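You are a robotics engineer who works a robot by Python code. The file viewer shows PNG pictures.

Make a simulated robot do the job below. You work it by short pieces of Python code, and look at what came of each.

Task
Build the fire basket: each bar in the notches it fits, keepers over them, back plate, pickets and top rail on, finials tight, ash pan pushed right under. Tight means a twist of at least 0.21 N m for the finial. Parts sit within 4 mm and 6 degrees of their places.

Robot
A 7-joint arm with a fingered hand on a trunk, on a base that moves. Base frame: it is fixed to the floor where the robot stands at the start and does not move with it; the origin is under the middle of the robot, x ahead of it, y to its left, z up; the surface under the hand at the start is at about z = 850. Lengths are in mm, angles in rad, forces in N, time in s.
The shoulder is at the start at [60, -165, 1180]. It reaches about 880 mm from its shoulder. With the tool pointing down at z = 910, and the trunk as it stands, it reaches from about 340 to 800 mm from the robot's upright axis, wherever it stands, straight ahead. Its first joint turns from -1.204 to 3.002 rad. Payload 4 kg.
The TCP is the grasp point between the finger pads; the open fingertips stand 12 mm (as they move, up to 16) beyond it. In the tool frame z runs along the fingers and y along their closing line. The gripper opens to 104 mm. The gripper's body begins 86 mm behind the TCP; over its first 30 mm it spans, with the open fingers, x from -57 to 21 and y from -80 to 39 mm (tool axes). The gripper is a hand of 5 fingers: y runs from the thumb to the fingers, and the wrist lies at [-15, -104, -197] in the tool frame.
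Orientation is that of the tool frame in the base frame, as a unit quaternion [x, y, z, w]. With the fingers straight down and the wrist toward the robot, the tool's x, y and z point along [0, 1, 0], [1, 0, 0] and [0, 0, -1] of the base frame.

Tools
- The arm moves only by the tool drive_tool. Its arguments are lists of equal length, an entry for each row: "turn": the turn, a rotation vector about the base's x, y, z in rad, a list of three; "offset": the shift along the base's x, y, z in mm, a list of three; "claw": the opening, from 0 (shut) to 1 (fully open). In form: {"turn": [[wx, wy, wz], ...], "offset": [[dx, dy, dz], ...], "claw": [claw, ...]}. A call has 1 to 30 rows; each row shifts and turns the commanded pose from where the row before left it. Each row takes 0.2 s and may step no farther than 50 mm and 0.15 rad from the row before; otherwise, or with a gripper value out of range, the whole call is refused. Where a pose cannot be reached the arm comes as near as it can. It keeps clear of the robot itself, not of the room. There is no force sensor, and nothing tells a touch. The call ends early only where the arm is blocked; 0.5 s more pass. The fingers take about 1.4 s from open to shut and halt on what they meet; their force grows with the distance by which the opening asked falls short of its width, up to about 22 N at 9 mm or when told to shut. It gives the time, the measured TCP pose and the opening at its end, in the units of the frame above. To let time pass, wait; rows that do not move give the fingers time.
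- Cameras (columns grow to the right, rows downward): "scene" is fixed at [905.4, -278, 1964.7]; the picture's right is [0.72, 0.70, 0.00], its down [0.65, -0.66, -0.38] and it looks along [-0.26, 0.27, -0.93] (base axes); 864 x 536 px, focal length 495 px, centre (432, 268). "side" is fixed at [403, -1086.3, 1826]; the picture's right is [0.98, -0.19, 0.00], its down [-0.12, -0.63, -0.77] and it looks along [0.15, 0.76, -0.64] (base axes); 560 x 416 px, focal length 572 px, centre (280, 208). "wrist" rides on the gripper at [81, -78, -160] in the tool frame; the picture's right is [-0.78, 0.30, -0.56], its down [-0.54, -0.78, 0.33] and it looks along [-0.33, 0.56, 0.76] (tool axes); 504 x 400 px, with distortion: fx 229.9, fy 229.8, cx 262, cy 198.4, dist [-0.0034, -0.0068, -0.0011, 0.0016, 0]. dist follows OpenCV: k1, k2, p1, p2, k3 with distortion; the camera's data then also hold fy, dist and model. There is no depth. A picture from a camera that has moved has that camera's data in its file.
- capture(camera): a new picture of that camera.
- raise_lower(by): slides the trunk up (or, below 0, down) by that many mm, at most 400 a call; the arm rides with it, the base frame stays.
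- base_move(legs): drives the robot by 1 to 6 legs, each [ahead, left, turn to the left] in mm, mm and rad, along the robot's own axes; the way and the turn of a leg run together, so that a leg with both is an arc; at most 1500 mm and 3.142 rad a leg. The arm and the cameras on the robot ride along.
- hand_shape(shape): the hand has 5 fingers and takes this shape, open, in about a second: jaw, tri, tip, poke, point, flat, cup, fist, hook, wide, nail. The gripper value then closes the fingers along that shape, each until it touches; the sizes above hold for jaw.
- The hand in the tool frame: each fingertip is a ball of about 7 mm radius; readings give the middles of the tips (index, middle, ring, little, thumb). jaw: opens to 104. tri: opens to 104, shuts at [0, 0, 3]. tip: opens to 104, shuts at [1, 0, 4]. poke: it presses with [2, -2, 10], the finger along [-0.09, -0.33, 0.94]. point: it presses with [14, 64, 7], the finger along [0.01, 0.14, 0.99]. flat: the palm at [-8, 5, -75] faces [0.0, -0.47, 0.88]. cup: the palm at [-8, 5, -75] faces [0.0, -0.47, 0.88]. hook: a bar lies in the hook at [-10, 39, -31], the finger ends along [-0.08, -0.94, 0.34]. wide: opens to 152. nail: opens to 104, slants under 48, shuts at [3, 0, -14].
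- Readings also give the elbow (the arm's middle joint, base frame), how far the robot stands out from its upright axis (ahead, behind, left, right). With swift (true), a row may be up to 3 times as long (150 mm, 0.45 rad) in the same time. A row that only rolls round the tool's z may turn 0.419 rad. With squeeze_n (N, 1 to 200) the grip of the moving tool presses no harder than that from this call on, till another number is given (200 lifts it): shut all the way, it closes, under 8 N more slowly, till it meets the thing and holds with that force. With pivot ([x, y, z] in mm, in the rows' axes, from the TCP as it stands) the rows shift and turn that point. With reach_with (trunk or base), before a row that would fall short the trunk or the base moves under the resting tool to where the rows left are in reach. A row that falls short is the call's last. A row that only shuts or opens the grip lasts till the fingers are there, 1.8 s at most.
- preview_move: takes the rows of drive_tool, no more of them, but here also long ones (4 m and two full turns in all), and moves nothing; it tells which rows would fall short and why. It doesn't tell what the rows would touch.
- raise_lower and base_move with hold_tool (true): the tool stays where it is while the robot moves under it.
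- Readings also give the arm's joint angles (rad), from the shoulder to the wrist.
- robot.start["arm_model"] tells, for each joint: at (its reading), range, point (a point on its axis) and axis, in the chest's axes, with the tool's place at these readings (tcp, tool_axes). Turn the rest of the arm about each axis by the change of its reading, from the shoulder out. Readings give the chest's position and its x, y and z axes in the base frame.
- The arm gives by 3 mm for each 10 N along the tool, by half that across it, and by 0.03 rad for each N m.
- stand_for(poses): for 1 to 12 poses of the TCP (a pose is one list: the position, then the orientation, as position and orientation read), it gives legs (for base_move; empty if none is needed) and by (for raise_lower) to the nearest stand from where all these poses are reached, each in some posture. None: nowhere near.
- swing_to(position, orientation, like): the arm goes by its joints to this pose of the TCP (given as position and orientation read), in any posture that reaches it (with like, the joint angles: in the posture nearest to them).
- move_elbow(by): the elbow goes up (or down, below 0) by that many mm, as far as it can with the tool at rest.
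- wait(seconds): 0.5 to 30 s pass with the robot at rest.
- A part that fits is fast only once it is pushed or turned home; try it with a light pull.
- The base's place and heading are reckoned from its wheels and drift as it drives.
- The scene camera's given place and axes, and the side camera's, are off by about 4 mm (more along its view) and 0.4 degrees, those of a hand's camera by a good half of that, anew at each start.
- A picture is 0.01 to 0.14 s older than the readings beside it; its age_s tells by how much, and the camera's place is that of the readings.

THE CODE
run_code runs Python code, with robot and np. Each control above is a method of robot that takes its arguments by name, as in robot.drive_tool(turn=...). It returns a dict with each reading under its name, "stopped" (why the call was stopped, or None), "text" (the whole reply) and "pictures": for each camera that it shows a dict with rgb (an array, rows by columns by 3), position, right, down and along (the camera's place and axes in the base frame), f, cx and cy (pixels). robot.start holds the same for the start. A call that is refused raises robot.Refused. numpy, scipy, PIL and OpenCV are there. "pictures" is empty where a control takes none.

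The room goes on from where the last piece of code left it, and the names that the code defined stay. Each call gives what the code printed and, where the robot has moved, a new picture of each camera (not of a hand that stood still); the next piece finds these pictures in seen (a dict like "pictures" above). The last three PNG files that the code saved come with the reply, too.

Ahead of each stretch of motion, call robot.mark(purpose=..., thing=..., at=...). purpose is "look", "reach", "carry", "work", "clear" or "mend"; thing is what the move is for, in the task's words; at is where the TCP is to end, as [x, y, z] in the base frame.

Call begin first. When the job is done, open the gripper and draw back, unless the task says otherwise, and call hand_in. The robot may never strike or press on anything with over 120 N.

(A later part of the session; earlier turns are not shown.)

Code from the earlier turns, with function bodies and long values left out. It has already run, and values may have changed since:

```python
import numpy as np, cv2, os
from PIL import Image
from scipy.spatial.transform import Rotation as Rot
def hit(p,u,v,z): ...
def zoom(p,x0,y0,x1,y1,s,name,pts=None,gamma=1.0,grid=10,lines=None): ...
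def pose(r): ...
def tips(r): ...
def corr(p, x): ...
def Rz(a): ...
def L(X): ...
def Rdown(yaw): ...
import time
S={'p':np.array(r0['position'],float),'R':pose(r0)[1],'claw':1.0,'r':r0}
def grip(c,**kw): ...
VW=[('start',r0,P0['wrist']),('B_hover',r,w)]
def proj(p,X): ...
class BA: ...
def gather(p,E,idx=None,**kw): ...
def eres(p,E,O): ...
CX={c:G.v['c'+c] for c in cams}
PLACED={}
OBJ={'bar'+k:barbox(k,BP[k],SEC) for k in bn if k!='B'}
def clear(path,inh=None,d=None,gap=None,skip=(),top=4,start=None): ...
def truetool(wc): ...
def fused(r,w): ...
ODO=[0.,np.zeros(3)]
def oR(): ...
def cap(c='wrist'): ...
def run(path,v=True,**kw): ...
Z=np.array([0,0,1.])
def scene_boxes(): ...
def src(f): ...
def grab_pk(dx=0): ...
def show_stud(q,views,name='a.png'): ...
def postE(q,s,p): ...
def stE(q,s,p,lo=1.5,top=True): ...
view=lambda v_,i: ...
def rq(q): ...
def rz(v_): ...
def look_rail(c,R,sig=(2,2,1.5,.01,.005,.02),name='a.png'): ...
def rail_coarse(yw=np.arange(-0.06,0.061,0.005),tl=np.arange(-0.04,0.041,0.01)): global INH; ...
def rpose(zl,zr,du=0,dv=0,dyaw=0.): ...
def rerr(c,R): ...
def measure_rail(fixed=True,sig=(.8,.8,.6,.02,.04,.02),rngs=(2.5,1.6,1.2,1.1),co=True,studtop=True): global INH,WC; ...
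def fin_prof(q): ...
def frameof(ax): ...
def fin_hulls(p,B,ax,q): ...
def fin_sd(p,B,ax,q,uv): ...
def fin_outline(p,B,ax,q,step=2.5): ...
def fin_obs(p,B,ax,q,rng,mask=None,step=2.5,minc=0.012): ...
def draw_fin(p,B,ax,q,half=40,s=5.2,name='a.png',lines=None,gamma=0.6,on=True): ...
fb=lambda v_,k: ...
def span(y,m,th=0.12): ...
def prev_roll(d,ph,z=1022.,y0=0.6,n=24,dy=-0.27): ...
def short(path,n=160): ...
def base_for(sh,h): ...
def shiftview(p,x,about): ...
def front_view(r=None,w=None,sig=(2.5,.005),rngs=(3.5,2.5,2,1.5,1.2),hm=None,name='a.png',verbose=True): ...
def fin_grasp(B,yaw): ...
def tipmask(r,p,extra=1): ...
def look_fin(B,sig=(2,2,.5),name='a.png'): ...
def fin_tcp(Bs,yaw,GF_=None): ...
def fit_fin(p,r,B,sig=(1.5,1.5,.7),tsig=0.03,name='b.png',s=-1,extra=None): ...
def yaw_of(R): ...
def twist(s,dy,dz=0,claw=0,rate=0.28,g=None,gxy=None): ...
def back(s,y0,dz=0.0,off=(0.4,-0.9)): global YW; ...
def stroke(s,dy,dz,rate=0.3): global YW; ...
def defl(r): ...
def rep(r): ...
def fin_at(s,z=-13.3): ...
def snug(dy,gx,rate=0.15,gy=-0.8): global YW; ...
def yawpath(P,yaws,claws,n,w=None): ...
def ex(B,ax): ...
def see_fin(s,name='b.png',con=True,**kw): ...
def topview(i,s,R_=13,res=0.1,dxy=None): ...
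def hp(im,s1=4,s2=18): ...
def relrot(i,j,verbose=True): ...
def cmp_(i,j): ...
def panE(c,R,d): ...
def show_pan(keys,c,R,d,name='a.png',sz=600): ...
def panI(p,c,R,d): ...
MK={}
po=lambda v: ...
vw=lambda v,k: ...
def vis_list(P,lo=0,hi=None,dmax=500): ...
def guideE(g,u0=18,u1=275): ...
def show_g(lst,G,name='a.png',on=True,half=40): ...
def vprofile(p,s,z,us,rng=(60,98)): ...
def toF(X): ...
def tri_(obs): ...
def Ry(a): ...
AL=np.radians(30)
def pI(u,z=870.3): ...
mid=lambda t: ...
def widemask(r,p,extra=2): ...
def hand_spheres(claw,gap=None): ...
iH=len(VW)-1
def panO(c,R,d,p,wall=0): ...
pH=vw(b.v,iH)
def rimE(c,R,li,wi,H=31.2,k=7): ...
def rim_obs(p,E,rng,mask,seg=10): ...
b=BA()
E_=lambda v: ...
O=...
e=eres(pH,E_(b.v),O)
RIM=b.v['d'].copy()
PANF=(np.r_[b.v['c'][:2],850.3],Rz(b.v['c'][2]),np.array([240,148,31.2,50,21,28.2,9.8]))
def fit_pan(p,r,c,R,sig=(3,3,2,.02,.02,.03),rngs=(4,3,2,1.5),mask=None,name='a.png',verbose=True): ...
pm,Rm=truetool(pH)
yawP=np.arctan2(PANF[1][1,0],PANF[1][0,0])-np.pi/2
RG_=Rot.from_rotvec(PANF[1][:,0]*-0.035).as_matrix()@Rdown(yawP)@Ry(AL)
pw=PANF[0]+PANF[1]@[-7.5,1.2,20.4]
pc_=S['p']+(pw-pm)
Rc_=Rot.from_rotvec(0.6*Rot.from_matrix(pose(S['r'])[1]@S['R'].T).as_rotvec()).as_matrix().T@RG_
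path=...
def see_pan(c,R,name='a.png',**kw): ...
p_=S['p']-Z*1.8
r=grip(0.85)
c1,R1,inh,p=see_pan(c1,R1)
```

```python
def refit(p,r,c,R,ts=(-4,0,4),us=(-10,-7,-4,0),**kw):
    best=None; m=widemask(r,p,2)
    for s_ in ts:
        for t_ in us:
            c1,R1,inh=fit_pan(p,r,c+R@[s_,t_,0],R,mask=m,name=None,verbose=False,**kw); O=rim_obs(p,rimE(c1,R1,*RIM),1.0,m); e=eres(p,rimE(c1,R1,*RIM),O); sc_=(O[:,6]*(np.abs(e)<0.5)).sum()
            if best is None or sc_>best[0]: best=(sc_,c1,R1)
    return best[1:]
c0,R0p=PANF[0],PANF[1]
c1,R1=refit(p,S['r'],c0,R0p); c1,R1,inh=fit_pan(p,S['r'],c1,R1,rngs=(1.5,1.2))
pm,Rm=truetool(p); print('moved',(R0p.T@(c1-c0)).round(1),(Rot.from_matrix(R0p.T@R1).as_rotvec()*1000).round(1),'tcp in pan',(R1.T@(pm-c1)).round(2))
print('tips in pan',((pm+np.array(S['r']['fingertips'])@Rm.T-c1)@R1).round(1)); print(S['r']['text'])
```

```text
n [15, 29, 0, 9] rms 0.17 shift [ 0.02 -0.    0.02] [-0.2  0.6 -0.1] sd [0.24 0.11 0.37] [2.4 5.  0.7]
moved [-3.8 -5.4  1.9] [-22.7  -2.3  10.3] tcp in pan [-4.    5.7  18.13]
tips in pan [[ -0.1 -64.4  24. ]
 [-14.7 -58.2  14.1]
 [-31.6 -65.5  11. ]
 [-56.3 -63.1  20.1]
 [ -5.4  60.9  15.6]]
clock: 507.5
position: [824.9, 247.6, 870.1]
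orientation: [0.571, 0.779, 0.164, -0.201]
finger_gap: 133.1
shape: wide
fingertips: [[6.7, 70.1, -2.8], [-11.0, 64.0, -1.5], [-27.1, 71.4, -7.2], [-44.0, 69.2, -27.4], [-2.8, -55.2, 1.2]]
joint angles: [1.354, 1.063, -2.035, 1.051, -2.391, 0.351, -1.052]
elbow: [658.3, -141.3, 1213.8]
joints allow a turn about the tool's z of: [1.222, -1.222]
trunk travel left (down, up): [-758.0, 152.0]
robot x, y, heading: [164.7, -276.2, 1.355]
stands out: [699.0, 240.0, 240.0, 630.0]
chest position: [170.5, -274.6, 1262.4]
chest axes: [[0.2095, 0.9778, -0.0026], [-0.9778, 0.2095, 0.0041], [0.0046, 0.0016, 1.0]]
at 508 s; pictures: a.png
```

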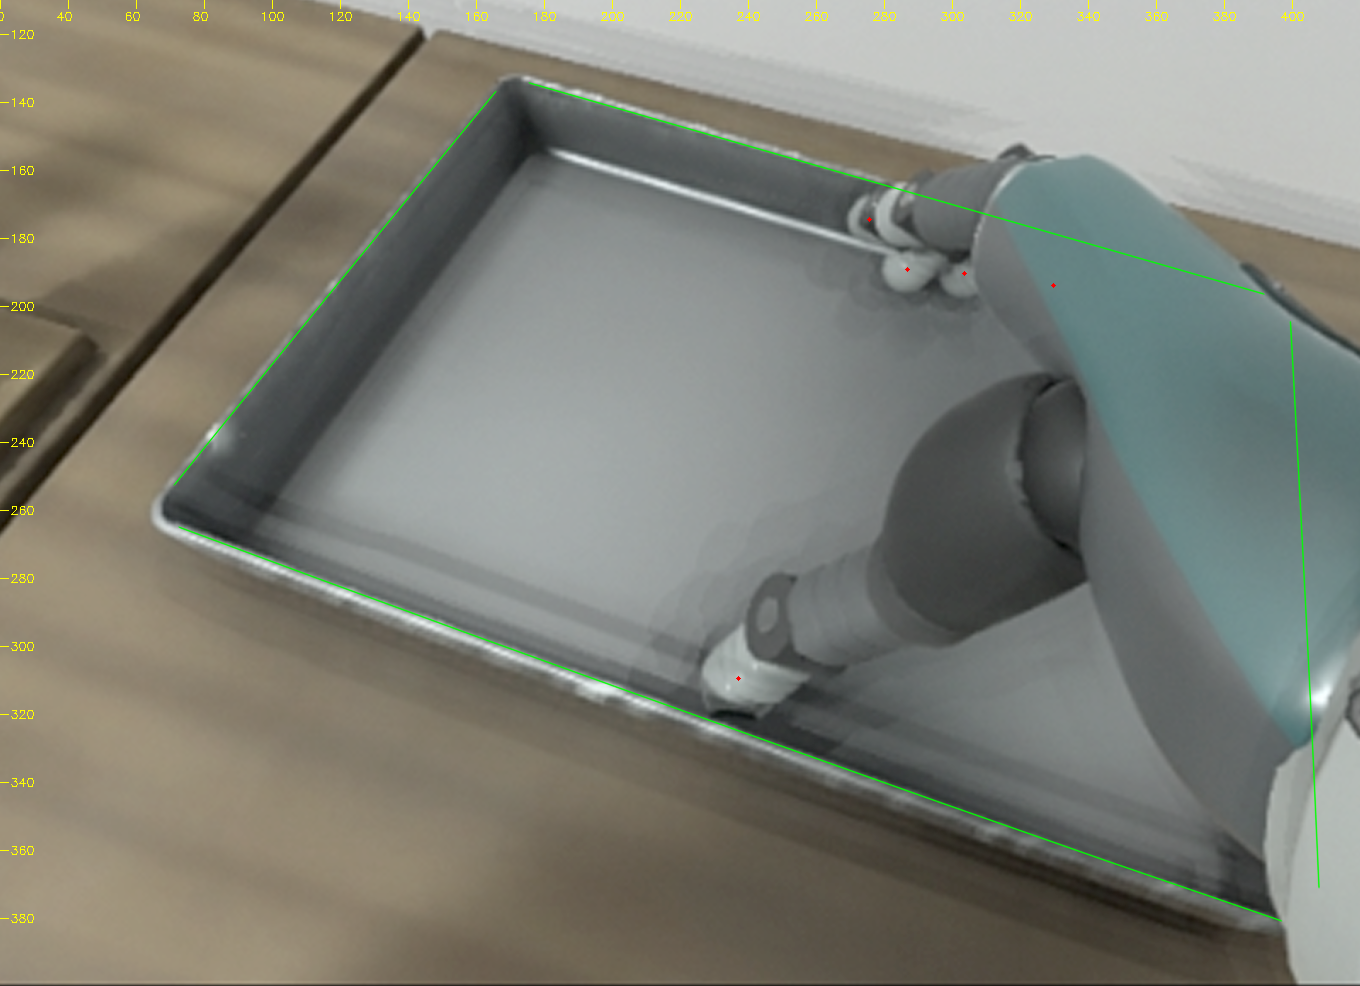

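```python
robot.mark(purpose='carry',thing='ash pan',at=[float(x) for x in oR().T@(pI(-21)-ODO[1])])
inh0=inh; p_=S['p'].copy()
r=run([(p_+Z*3,S['R'],0.85),(p_+Z*7,S['R'],0.85),(p_+Z*10,S['R'],0.85)]); print(r['fingertips'])
def pan_now(inh,ts=(0,),us=(0,),name='a.png',**kw):
    r=S['r']; time.sleep(0.4); w=fused(r,cap()[0]); VW.append(('pan',r,w)); p=corr(w,CX['wrist']); pm,Rm=truetool(p)
    c1,R1=refit(p,r,pm+Rm@inh[0],Rm@inh[1],ts=ts,us=us,**kw); c1,R1,inh1=fit_pan(p,r,c1,R1,rngs=(1.5,1.2),name=name)
    print('   tcp in pan',(R1.T@(pm-c1)).round(2),'turned in hand',(Rot.from_matrix(inh[1].T@inh1[1]).as_rotvec()*1000).round(1),'pan z',c1[2].round(1),'roll,pitch',(np.array([R1[2,1],-R1[2,0]])*1000).round(1))
    print('   tips in pan',((pm+np.array(r['fingertips'])@Rm.T-c1)@R1).round(1).tolist()); return c1,R1,inh1,p
c1,R1,inh,p=pan_now(inh,us=(-3,0,3),sig=(3,3,5,.06,.06,.03))
```

```text
t=508.6 pos [827.  243.7 882.3] err [0.4 1.8 0.6] rot err [-0.8  2.3  3.6] gap 128.6 q [ 1.41  1.07 -2.08  1.08 -2.39  0.37 -1.04] 
[[6.1, 70.4, -5.4], [-11.3, 67.3, -3.3], [-28.1, 67.3, -5.1], [-44.0, 69.2, -27.4], [-1.0, -59.4, -1.3]]
   n [0, 29, 0, 11] rms 0.2 shift [ 0.   -0.05 -0.01] [ 0.1  1.5 -0.8] sd [3.   0.46 1.13] [16.3  3.7  0.5]
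   tcp in pan [-4.25  2.29  9.95] turned in hand [-77.1  26.   31.4] pan z 872.7 roll,pitch [-107.    27.2]
   tips in pan [[-4.5, -68.5, 12.4], [-18.1, -64.1, 1.8], [-33.4, -63.0, -5.3], [-58.6, -64.8, 5.3], [-3.5, 61.5, 15.0]]
at 509 s; pictures: scene, wrist, side, a.png
```

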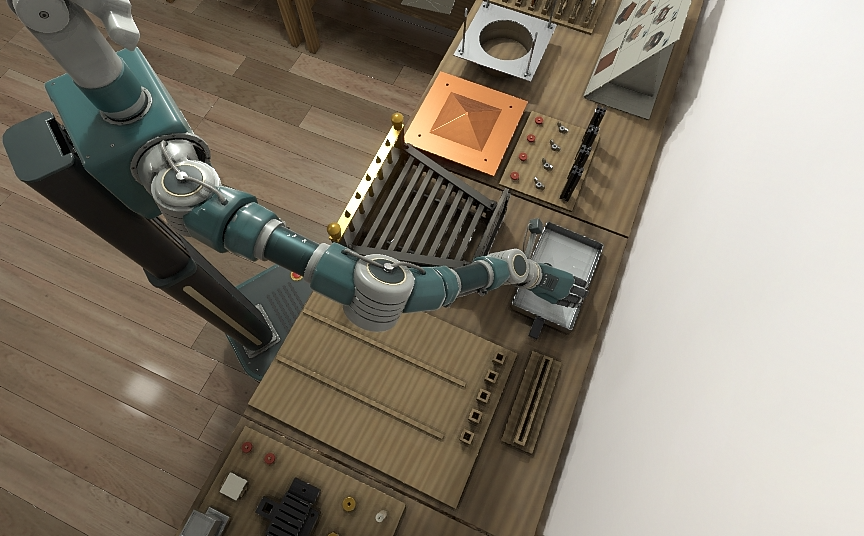

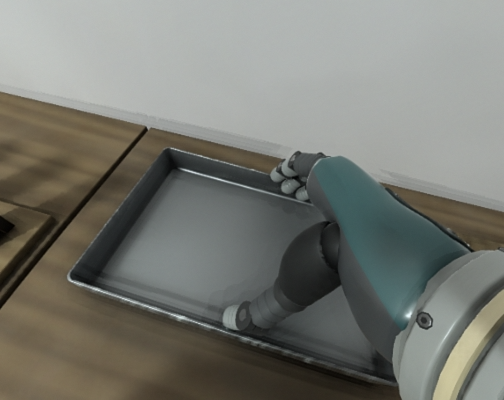

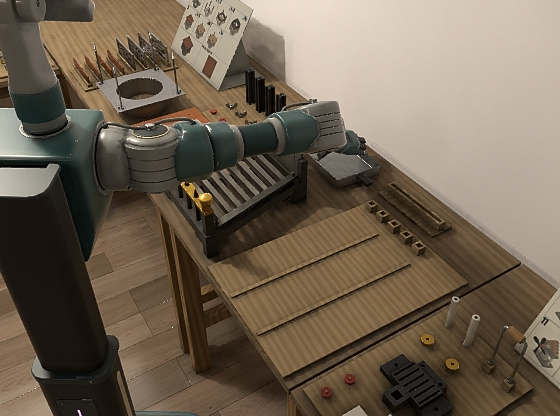

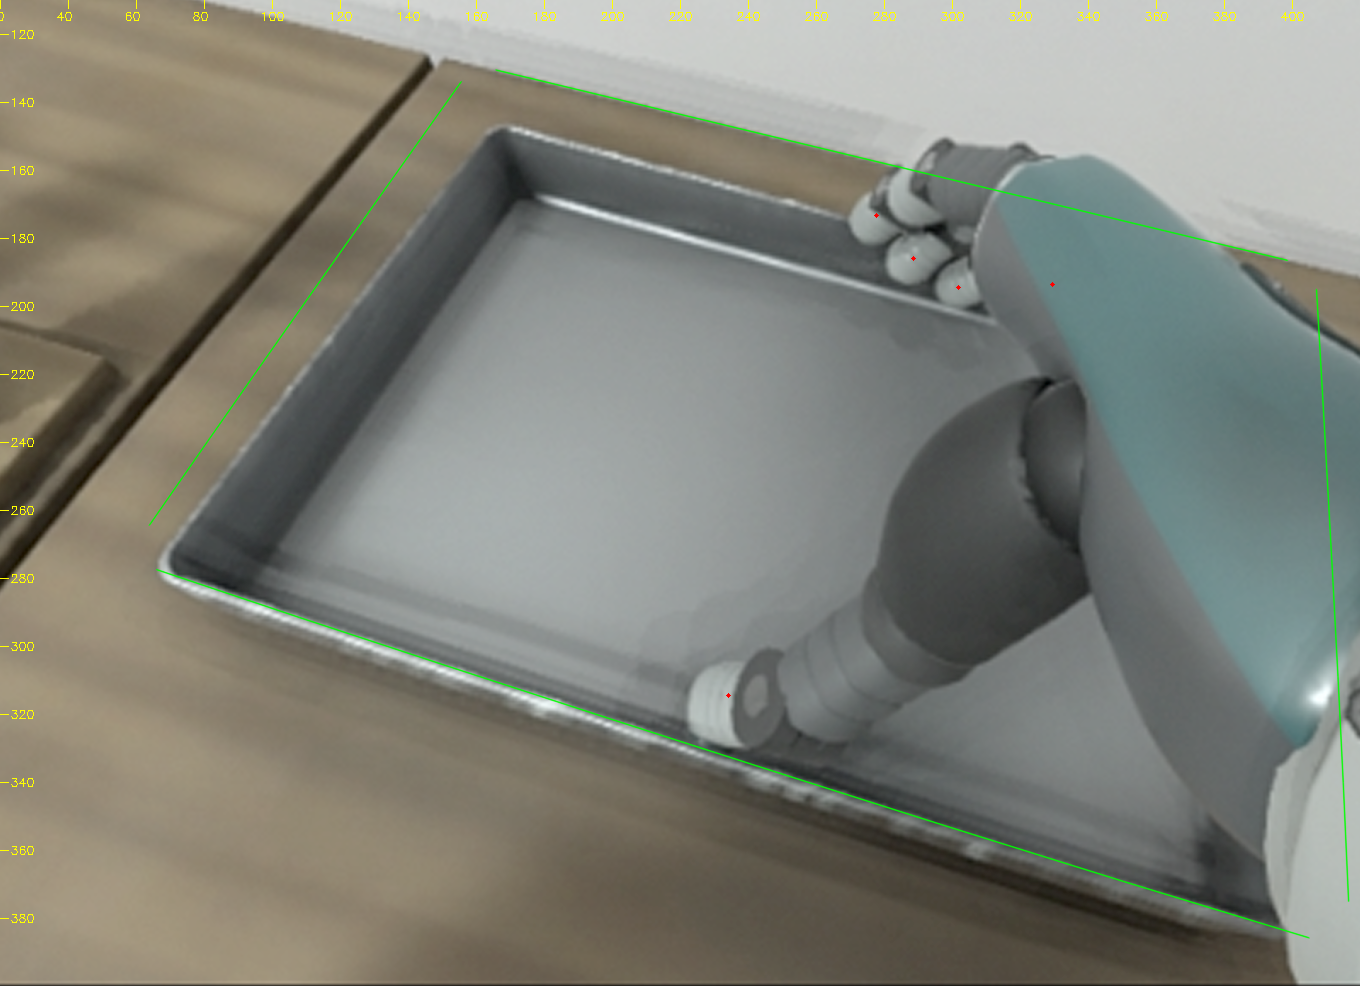

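```python
r=S['r']; c1,R1=refit(p,r,c0,R0p,ts=(-6,-3,0),us=(-8,-5,-2)); c1,R1,inh=fit_pan(p,r,c1,R1,rngs=(1.5,1.2))
pm,Rm=truetool(p); print('moved',(R0p.T@(c1-c0)).round(1),(Rot.from_matrix(R0p.T@R1).as_rotvec()*1000).round(1),'tcp in pan',(R1.T@(pm-c1)).round(2))
print('tips in pan',((pm+np.array(r['fingertips'])@Rm.T-c1)@R1).round(1))
ims=[]
for i in (iH,iH+1,iH+2,iH+3):
    for x0,y0 in ((255,140),(205,260)):
        zoom(VW[i][2],x0,y0,x0+90,y0+90,5.01,'b.png',gamma=0.7,grid=20); ims.append(np.array(Image.open('b.png'))[:450,:450])
Image.fromarray(np.vstack([np.hstack(ims[0::2]),np.hstack(ims[1::2])])).save('b.png')
```

```text
n [14, 29, 0, 9] rms 0.19 shift [ 0.01 -0.    0.01] [-0.1  0.3 -0. ] sd [0.25 0.12 0.39] [2.7 5.4 0.7]
moved [-3.  -1.2  0.8] [-2.9 -1.8 39.7] tcp in pan [-5.43  1.63 31.38]
tips in pan [[ -5.6 -68.6  41.2]
 [-19.5 -65.2  30.6]
 [-35.  -64.8  23.8]
 [-59.9 -65.4  35.3]
 [ -4.6  61.   30.3]]
at 509 s; pictures: a.png, b.png
```

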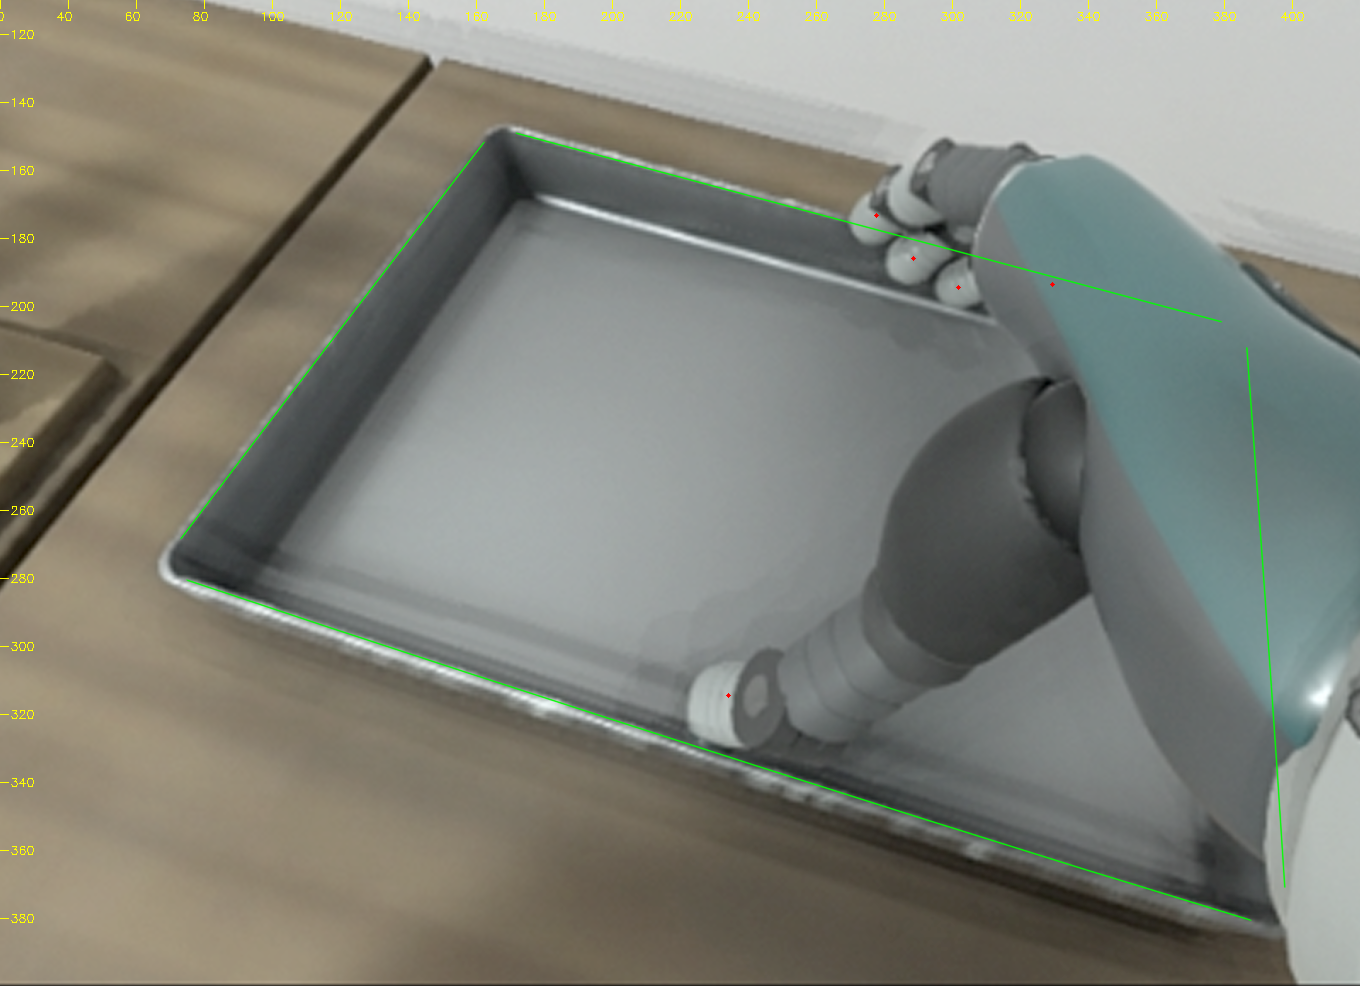

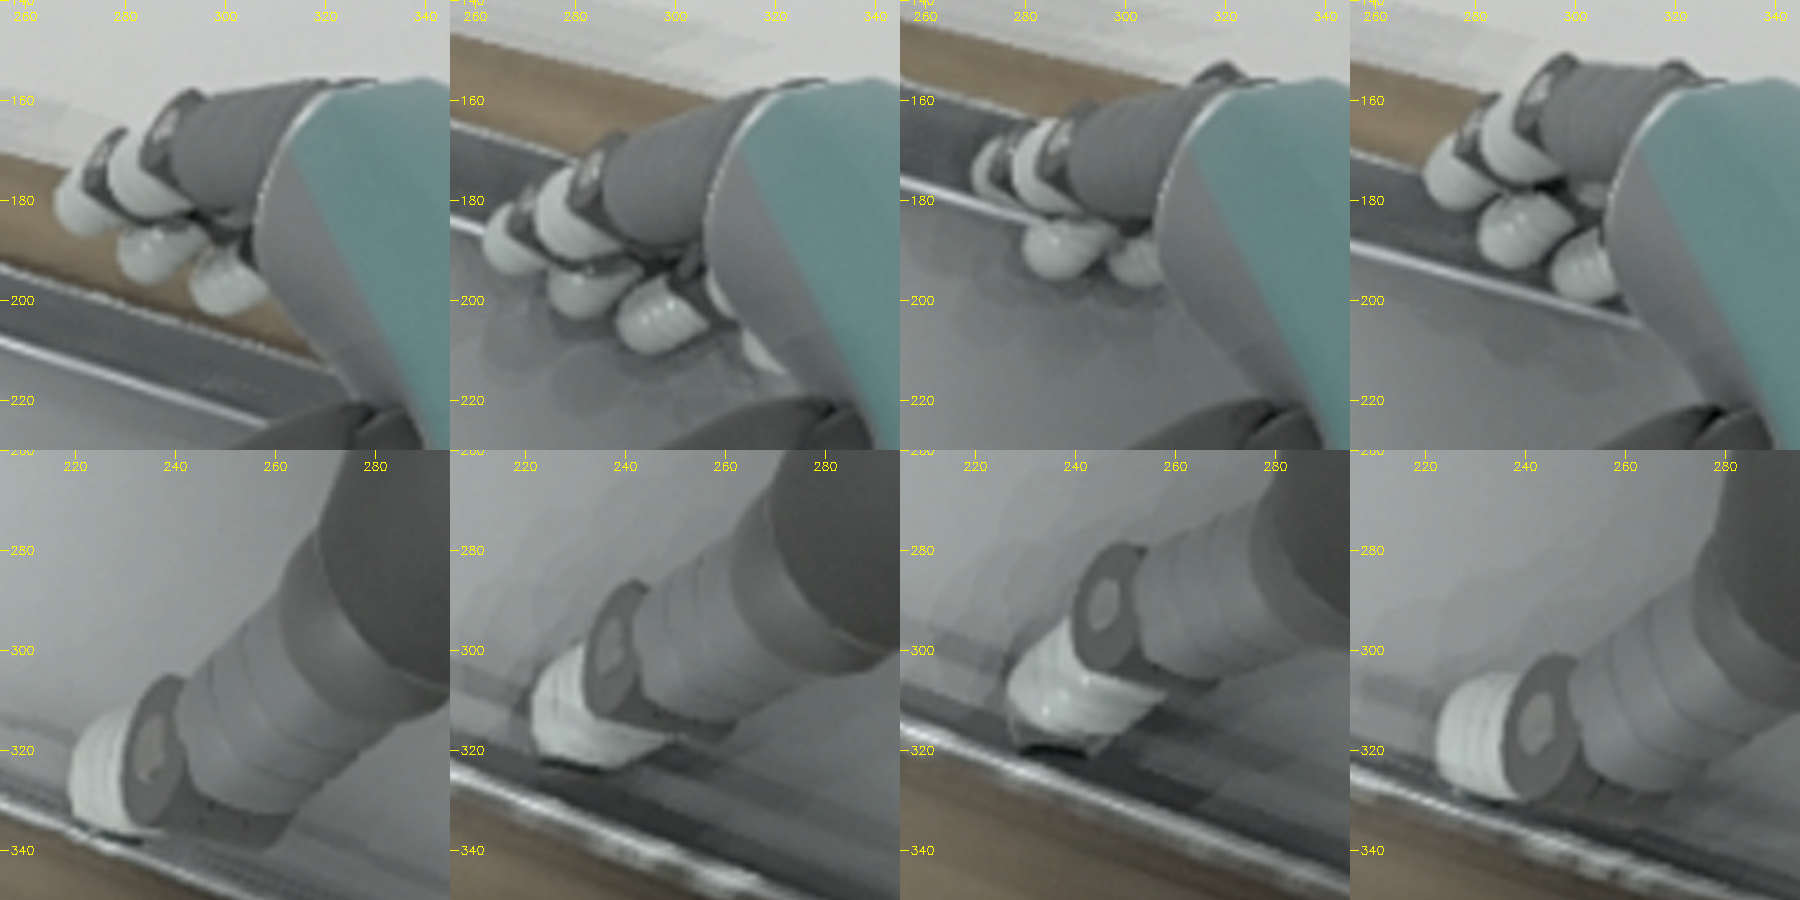

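```python
pl=p
for u,v in ((150,127.5),(200,139),(280,157.5),(410,189.5)): print(L(hit(pl,u,v,850.3)).round(1))
print(OBJ['wall'], L(OBJ['wall'][0]))
C=np.array([c1+R1@[s_*120,t_*74,31] for s_ in (1,-1) for t_ in (1,-1)]); print([L(x).round(1) for x in C])
for k in ('plate',): print(PLACED[k][1],L(PLACED[k][0]))
B=scene_boxes(); print({k:(L(v[0]).round(),np.round(v[1])) for k,v in B.items() if not k.startswith(('p','pin')) or k in('pan','pstand')})
PANF=(np.r_[c1[:2],850.3],Rz(np.arctan2(R1[1,0],R1[0,0])),PANF[2])
def Rx(a): return Rot.from_rotvec([a,0,0]).as_matrix()
def RB(yaw,al,rho):
    """yaw of the pan's axis; al: lean back; rho: lean outward (to the fingers' side)"""
    return Rdown(yaw-np.pi/2)@Ry(al)@Rx(rho)
R_=RB(0,0,0.5); print('wrist for outward lean, pan axes',(R_@[-15,-104,-197]).round())
```

```text
[993.  131.7 850.3]
[995.   61.2 850.3]
[997.9 -47.9 850.3]
[ 998.9 -217.1  850.3]
(array([1008.628353  ,  150.56176645, 1200.        ]), array([  50., 2000.,  700.]), array([[ 0.93498655, -0.35468318,  0.        ],
       [ 0.35468318,  0.93498655,  0.        ],
       [ 0.        ,  0.        ,  1.        ]])) [1000. -200. 1200.]
[array([790. ,  75. , 882.1]), array([938. ,  73.2, 882.5]), array([ 787.1, -165. ,  881.7]), array([ 935.1, -166.8,  882.1])]
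[  8.  183.  123.4] [681.42377901 -53.70977731 978.3       ]
{'table': (array([ 660., -200.,  825.]), array([ 615., 2000.,   50.])), 'studL': (array([374.,  99., 995.]), array([ 8.,  8., 20.])), 'bpostL': (array([679.,  40., 915.]), array([ 20.,  20., 129.])), 'strL': (array([527.,  66., 905.]), array([250.,  32.,  22.])), 'studR': (array([ 380., -217.,  995.]), array([ 8.,  8., 20.])), 'bpostR': (array([ 682., -148.,  915.]), array([ 20.,  20., 129.])), 'strR': (array([ 531., -178.,  905.]), array([250.,  32.,  22.])), 'beam': (array([377., -59., 908.]), array([ 32., 300.,  22.])), 'bbeam': (array([679., -54., 905.]), array([ 27., 170.,  20.])), 'pan': (array([865., -43., 865.]), array([146., 236.,  30.])), 'roof': (array([500., 230., 880.]), array([260., 250.,  60.])), 'columns': (array([770., 260., 910.]), array([ 40., 200., 120.])), 'sock1': (array([ 810., -288.,  869.]), array([24., 24., 23.])), 'sock2': (array([ 810., -334.,  869.]), array([24., 24., 23.])), 'sock3': (array([ 810., -380.,  869.]), array([24., 24., 23.])), 'sock4': (array([ 810., -426.,  869.]), array([24., 24., 23.])), 'sock5': (array([ 810., -472.,  869.]), array([24., 24., 23.])), 'wall': (array([1000., -200., 1200.]), array([  50., 2000.,  700.])), 'pstand': (array([ 913., -342.,  869.]), array([ 22., 196.,  26.]))}
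wrist for outward lean, pan axes [-15.  -3. 223.]
at 509 s; pictures: none, as the robot has not moved
```

```python
from PIL import Image
for c_ in ['wrist','scene','side']:
    p_=cap(c_)[0]
    im=Image.fromarray(p_['rgb'])
    im=im.resize((im.width*2,im.height*2),Image.LANCZOS)
    im.save(f'/tmp/now_{c_}.png')
print(S)
print(PANF)
```

```text
{'p': array([826.5797586 , 241.83518884, 881.7       ]), 'R': array([[-0.26632289,  0.95720572, -0.11326661],
       [ 0.82449309,  0.28710002,  0.48763176],
       [ 0.49928275,  0.03647996, -0.86567081]]), 'claw': 0.85, 'r': {'stopped': None, 'text': "clock: 508.6\nposition: [825.5, 247.4, 882.3]\norientation: [0.571, 0.779, 0.167, -0.198]\nfinger_gap: 128.6\nshape: wide\nfingertips: [[6.1, 70.4, -5.4], [-11.3, 67.3, -3.3], [-28.1, 67.3, -5.1], [-44.0, 69.2, -27.4], [-1.0, -59.4, -1.3]]\njoint angles: [1.407, 1.073, -2.079, 1.08, -2.393, 0.367, -1.04]\nelbow: [660.9, -142.6, 1224.3]\njoints allow a turn about the tool's z of: [1.222, -1.222]\ntrunk travel left (down, up): [-758.0, 152.0]\nrobot x, y, heading: [164.7, -276.2, 1.355]\nstands out: [699.0, 240.0, 240.0, 631.0]\nchest position: [170.8, -274.5, 1262.5]\nchest axes: [[0.2096, 0.9778, -0.0027], [-0.9778, 0.2096, 0.0044], [0.0048, 0.0017, 1.0]]", 'clock': 508.6, 'position': [826.9901839178417, 243.6587978755043, 882.2999999999998], 'orientation': [0.5716354136730813, 0.7785488272856566, 0.16716177061000062, -0.1978676825898148], 'finger_gap': 128.6, 'shape': 'wide', 'fingertips': [[6.1, 70.4, -5.4], [-11.3, 67.3, -3.3], [-28.1, 67.3, -5.1], [-44.0, 69.2, -27.4], [-1.0, -59.4, -1.3]], 'joint angles': [1.407, 1.073, -2.079, 1.08, -2.393, 0.367, -1.04], 'elbow': [661.7611376338562, -146.07511425440586, 1224.2999999999997], "joints allow a turn about the tool's z of":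 [1.222, -1.222], 'trunk travel left (down, up)': [-758.0, 152.0], 'robot x, y, heading': [164.7, -276.2, 1.355], 'stands out': [699.0, 240.0, 240.0, 631.0], 'chest position': [170.8, -274.5, 1262.5], 'chest axes': [[0.2096, 0.9778, -0.0027], [-0.9778, 0.2096, 0.0044], [0.0048, 0.0017, 1.0]], 'pictures': {}, 'raw': ([825.5, 247.4, 882.3], [0.571, 0.779, 0.167, -0.198])}}
(array([827.18224029, 249.09363786, 850.3       ]), array([[-0.32744508, -0.94487021,  0.        ],
       [ 0.94487021, -0.32744508,  0.        ],
       [ 0.        ,  0.        ,  1.        ]]), array([240. , 148. ,  31.2,  50. ,  21. ,  28.2,   9.8]))
at 509 s; pictures: now_wrist.png, now_scene.png, now_side.png
```

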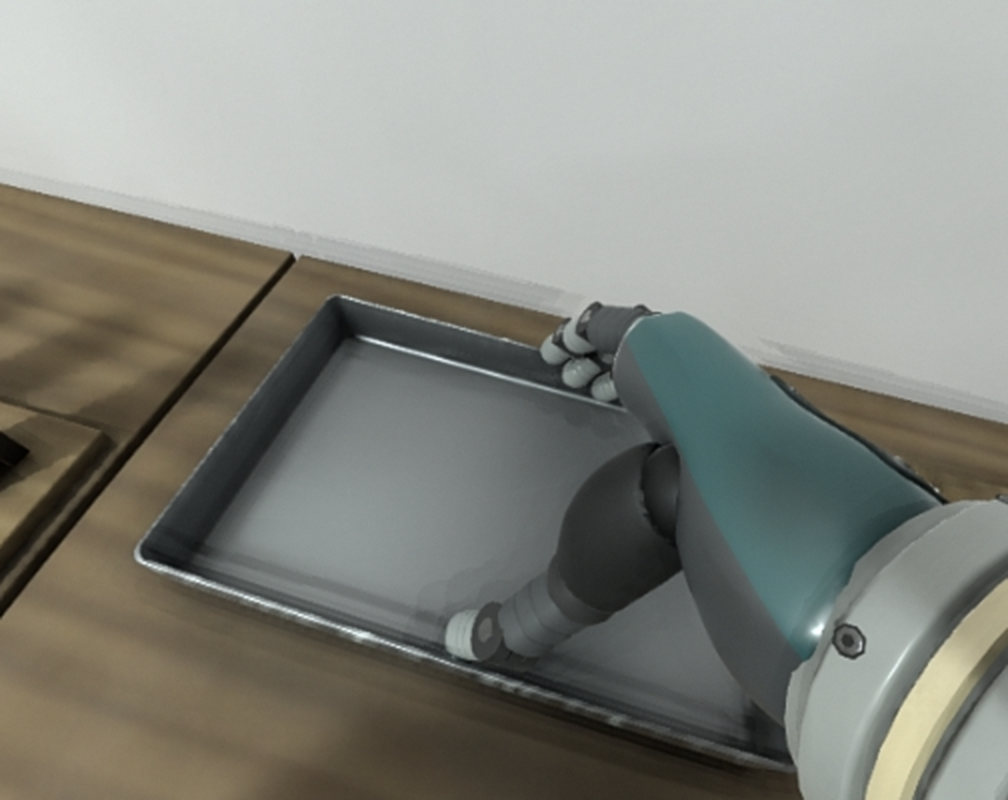

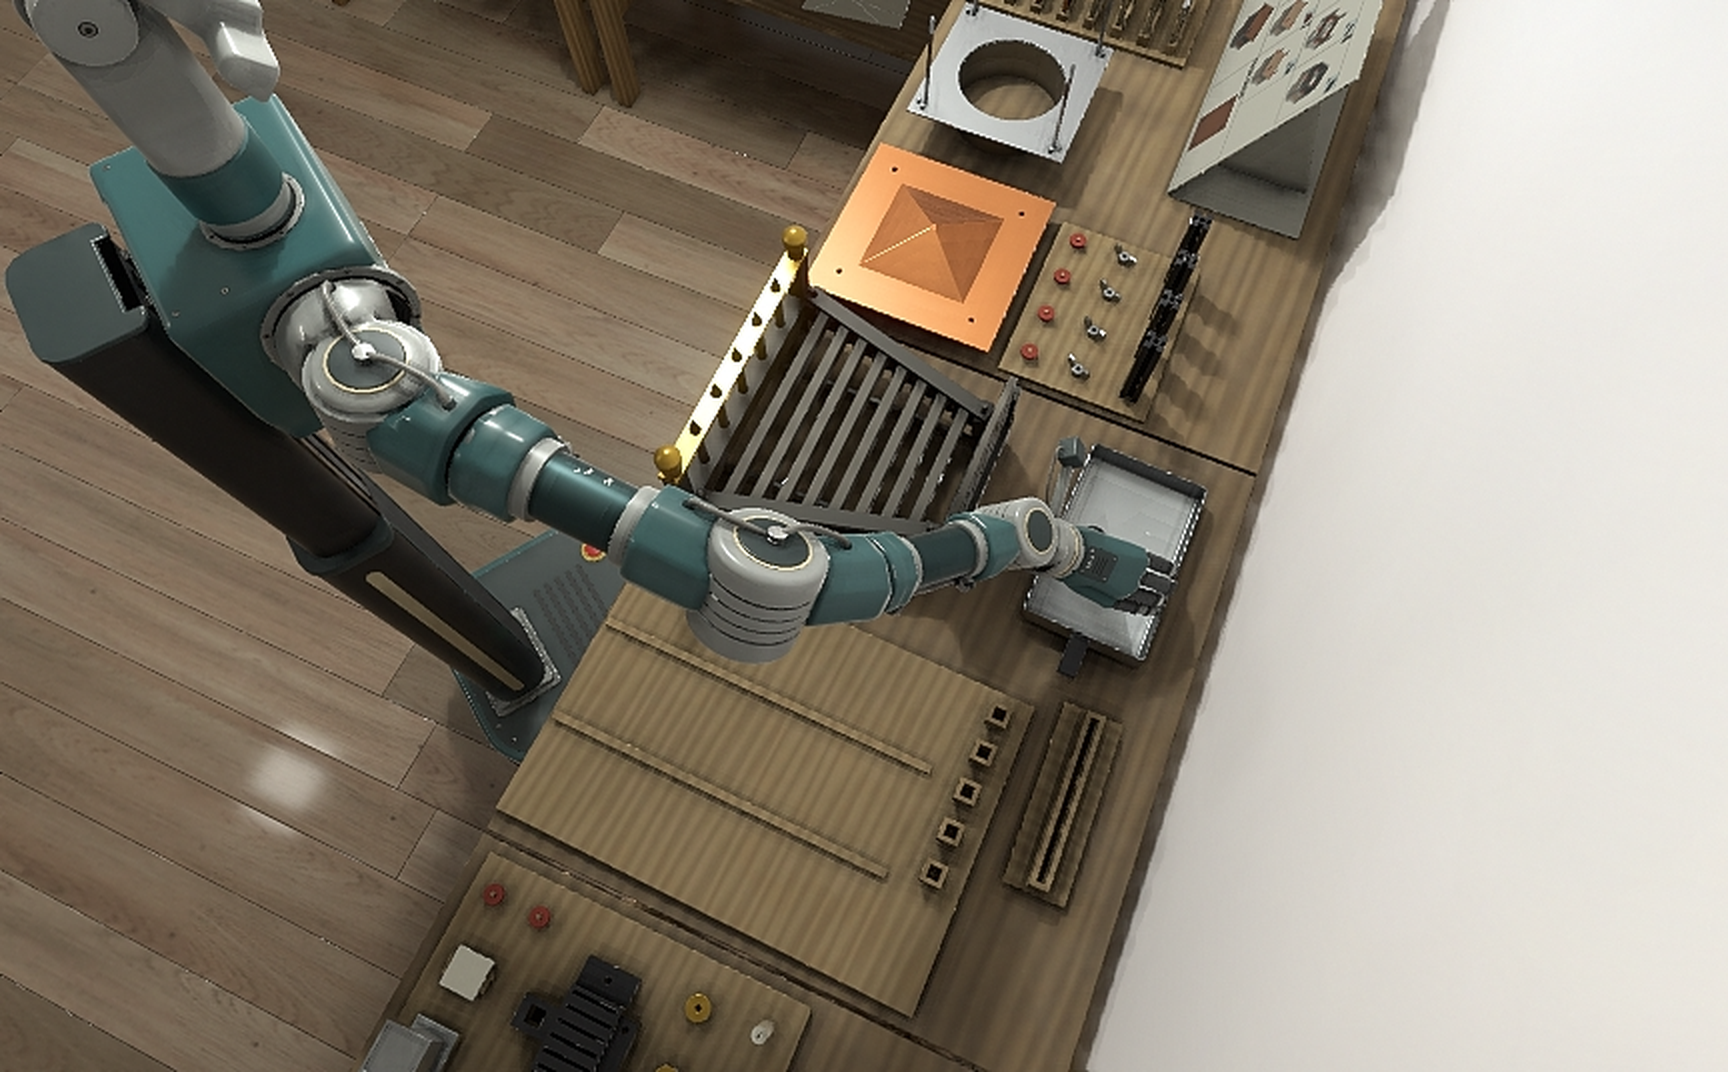

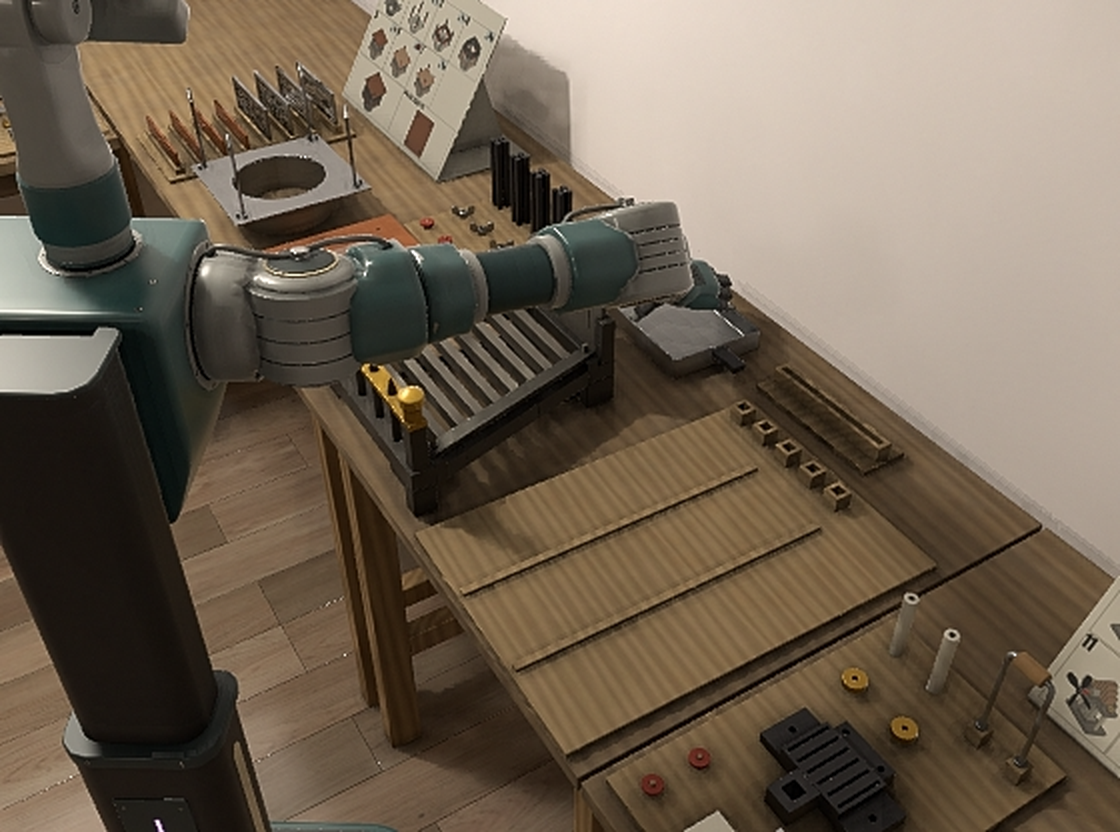

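```python
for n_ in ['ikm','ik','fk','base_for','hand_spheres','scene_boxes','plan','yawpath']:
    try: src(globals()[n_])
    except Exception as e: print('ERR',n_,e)
print(robot.start['arm_model'])
for k,v in scene_boxes().items(): print(k,L(v[0]).round(0),np.round(v[1],0))
```

```text
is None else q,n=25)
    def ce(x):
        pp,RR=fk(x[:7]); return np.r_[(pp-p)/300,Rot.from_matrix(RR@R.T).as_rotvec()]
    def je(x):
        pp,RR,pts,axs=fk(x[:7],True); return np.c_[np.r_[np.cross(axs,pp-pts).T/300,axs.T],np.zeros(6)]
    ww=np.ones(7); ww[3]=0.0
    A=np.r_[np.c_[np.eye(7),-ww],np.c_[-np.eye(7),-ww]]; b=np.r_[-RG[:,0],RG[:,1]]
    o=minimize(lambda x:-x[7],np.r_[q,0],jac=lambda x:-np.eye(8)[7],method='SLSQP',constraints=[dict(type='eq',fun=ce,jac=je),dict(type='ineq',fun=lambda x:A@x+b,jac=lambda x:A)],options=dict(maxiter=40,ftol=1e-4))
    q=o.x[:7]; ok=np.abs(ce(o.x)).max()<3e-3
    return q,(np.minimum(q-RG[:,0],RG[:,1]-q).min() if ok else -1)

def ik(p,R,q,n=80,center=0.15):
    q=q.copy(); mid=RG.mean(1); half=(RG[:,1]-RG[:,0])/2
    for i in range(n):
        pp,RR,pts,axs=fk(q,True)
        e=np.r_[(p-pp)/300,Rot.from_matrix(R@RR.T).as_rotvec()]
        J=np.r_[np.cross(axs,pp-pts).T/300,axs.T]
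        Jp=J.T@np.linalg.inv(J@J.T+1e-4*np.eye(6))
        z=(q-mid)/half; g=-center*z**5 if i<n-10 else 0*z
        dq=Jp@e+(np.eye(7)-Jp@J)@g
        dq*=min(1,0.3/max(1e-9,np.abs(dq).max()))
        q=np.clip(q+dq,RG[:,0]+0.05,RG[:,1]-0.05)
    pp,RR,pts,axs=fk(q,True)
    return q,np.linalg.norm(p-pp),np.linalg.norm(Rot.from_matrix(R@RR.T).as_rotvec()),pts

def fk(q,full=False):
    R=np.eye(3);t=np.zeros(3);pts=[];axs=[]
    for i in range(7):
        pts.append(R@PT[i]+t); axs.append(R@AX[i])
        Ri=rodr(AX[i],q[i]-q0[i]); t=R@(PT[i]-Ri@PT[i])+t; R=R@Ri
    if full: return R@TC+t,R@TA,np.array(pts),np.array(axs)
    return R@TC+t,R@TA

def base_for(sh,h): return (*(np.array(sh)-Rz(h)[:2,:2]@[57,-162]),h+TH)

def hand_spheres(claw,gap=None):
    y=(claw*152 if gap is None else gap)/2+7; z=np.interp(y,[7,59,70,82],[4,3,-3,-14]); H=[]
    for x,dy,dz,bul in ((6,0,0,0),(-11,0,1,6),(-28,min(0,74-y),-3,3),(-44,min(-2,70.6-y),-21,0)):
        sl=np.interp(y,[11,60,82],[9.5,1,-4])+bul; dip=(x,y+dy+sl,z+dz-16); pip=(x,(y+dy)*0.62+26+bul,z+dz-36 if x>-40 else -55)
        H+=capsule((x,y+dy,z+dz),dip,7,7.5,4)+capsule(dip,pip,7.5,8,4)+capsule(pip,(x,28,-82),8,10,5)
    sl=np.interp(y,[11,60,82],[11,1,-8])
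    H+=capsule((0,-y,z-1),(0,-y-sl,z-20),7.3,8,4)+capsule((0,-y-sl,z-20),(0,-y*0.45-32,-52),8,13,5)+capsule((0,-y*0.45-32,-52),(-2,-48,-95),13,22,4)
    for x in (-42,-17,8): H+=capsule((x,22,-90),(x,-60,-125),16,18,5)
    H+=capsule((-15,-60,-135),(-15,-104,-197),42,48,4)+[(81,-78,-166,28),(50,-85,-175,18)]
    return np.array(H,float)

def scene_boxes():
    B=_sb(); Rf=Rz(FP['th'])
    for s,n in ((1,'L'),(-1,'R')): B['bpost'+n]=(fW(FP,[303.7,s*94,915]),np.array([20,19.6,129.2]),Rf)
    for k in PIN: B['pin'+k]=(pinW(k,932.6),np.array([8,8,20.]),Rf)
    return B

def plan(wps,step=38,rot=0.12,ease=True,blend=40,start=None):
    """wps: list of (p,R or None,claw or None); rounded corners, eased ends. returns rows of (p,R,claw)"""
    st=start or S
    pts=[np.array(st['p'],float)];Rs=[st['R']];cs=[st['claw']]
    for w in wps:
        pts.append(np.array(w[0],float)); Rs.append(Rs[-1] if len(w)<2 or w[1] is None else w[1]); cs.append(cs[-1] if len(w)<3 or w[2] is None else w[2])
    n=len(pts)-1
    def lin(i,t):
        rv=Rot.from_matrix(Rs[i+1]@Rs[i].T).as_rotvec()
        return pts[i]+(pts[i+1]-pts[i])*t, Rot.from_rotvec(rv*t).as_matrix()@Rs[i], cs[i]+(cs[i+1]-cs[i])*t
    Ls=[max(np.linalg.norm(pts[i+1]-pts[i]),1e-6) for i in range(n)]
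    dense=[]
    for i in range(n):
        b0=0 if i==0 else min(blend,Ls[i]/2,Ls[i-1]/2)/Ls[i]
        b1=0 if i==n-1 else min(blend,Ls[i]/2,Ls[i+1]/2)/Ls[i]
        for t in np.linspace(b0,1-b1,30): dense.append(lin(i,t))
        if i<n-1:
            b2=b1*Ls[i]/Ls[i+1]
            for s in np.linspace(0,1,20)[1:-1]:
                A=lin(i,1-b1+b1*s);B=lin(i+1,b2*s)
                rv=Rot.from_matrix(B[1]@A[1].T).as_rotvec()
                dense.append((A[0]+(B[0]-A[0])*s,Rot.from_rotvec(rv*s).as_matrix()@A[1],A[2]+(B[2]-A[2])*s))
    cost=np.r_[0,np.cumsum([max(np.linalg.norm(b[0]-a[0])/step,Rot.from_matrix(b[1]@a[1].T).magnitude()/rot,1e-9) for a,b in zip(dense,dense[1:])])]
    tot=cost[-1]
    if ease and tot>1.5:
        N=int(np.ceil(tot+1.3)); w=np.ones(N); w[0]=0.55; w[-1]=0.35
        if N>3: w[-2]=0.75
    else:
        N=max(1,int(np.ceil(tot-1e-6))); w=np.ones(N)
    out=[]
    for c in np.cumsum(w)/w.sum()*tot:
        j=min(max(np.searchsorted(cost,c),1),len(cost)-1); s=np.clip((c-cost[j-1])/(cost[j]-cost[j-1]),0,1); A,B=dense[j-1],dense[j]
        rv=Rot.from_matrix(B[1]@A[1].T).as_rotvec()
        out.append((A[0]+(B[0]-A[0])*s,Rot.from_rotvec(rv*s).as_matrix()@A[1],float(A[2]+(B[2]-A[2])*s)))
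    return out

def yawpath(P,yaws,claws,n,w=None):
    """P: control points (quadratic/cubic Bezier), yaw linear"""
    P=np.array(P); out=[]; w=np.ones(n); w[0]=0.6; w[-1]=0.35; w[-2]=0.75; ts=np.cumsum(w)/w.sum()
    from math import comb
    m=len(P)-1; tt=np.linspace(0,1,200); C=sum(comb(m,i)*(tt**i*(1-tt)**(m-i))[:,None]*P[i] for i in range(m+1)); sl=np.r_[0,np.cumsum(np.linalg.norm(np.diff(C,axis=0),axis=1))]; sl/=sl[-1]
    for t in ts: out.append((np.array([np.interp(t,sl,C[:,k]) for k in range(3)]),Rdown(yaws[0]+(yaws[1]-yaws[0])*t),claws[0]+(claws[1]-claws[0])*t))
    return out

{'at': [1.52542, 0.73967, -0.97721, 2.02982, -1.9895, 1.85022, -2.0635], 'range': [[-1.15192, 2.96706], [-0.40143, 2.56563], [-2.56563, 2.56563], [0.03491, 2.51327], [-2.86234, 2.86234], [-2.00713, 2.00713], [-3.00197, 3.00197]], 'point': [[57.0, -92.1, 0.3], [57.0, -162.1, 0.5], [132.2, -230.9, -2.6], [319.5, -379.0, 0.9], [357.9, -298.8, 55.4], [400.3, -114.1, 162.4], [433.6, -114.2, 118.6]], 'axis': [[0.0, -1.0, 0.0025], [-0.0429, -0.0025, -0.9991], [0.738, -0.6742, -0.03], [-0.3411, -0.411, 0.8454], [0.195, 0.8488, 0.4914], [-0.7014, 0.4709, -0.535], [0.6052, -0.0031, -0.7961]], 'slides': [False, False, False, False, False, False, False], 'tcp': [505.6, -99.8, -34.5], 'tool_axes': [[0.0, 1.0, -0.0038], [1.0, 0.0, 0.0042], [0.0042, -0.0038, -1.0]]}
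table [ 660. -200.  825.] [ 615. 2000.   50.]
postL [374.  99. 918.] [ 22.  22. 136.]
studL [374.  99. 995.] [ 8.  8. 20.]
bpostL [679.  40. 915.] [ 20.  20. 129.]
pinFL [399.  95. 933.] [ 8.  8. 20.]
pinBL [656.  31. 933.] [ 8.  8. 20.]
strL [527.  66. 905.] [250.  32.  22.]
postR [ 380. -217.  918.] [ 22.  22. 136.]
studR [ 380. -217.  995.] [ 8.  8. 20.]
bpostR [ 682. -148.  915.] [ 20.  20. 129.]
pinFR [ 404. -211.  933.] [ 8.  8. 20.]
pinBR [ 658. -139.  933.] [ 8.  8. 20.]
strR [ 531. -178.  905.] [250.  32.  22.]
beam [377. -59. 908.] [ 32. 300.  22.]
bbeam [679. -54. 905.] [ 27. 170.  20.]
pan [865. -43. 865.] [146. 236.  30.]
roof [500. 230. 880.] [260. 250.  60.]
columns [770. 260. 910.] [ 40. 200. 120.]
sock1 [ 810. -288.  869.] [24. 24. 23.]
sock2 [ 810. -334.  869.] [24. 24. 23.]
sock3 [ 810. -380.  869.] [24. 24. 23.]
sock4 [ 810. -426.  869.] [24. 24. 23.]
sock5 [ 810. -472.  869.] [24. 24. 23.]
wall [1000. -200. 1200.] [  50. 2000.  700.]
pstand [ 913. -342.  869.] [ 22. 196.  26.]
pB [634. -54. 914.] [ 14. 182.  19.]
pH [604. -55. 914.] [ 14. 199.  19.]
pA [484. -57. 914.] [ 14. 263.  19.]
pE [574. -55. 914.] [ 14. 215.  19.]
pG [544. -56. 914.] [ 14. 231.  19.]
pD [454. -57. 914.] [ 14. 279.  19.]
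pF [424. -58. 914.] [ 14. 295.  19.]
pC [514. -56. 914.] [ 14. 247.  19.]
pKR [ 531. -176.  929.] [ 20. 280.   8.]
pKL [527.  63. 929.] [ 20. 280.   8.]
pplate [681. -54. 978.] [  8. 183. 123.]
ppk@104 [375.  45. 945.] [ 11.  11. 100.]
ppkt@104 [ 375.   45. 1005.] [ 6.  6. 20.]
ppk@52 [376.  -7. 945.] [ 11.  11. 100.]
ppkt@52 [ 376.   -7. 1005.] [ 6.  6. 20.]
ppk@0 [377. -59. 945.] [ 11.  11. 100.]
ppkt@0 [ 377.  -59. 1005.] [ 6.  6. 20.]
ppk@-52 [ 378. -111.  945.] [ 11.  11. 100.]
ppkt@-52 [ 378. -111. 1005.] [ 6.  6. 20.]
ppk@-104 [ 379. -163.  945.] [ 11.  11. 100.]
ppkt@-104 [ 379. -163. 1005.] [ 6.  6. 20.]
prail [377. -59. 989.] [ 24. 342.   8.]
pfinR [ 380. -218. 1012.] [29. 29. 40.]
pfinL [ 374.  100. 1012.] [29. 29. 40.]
at 509 s; pictures: none, as the robot has not moved
```

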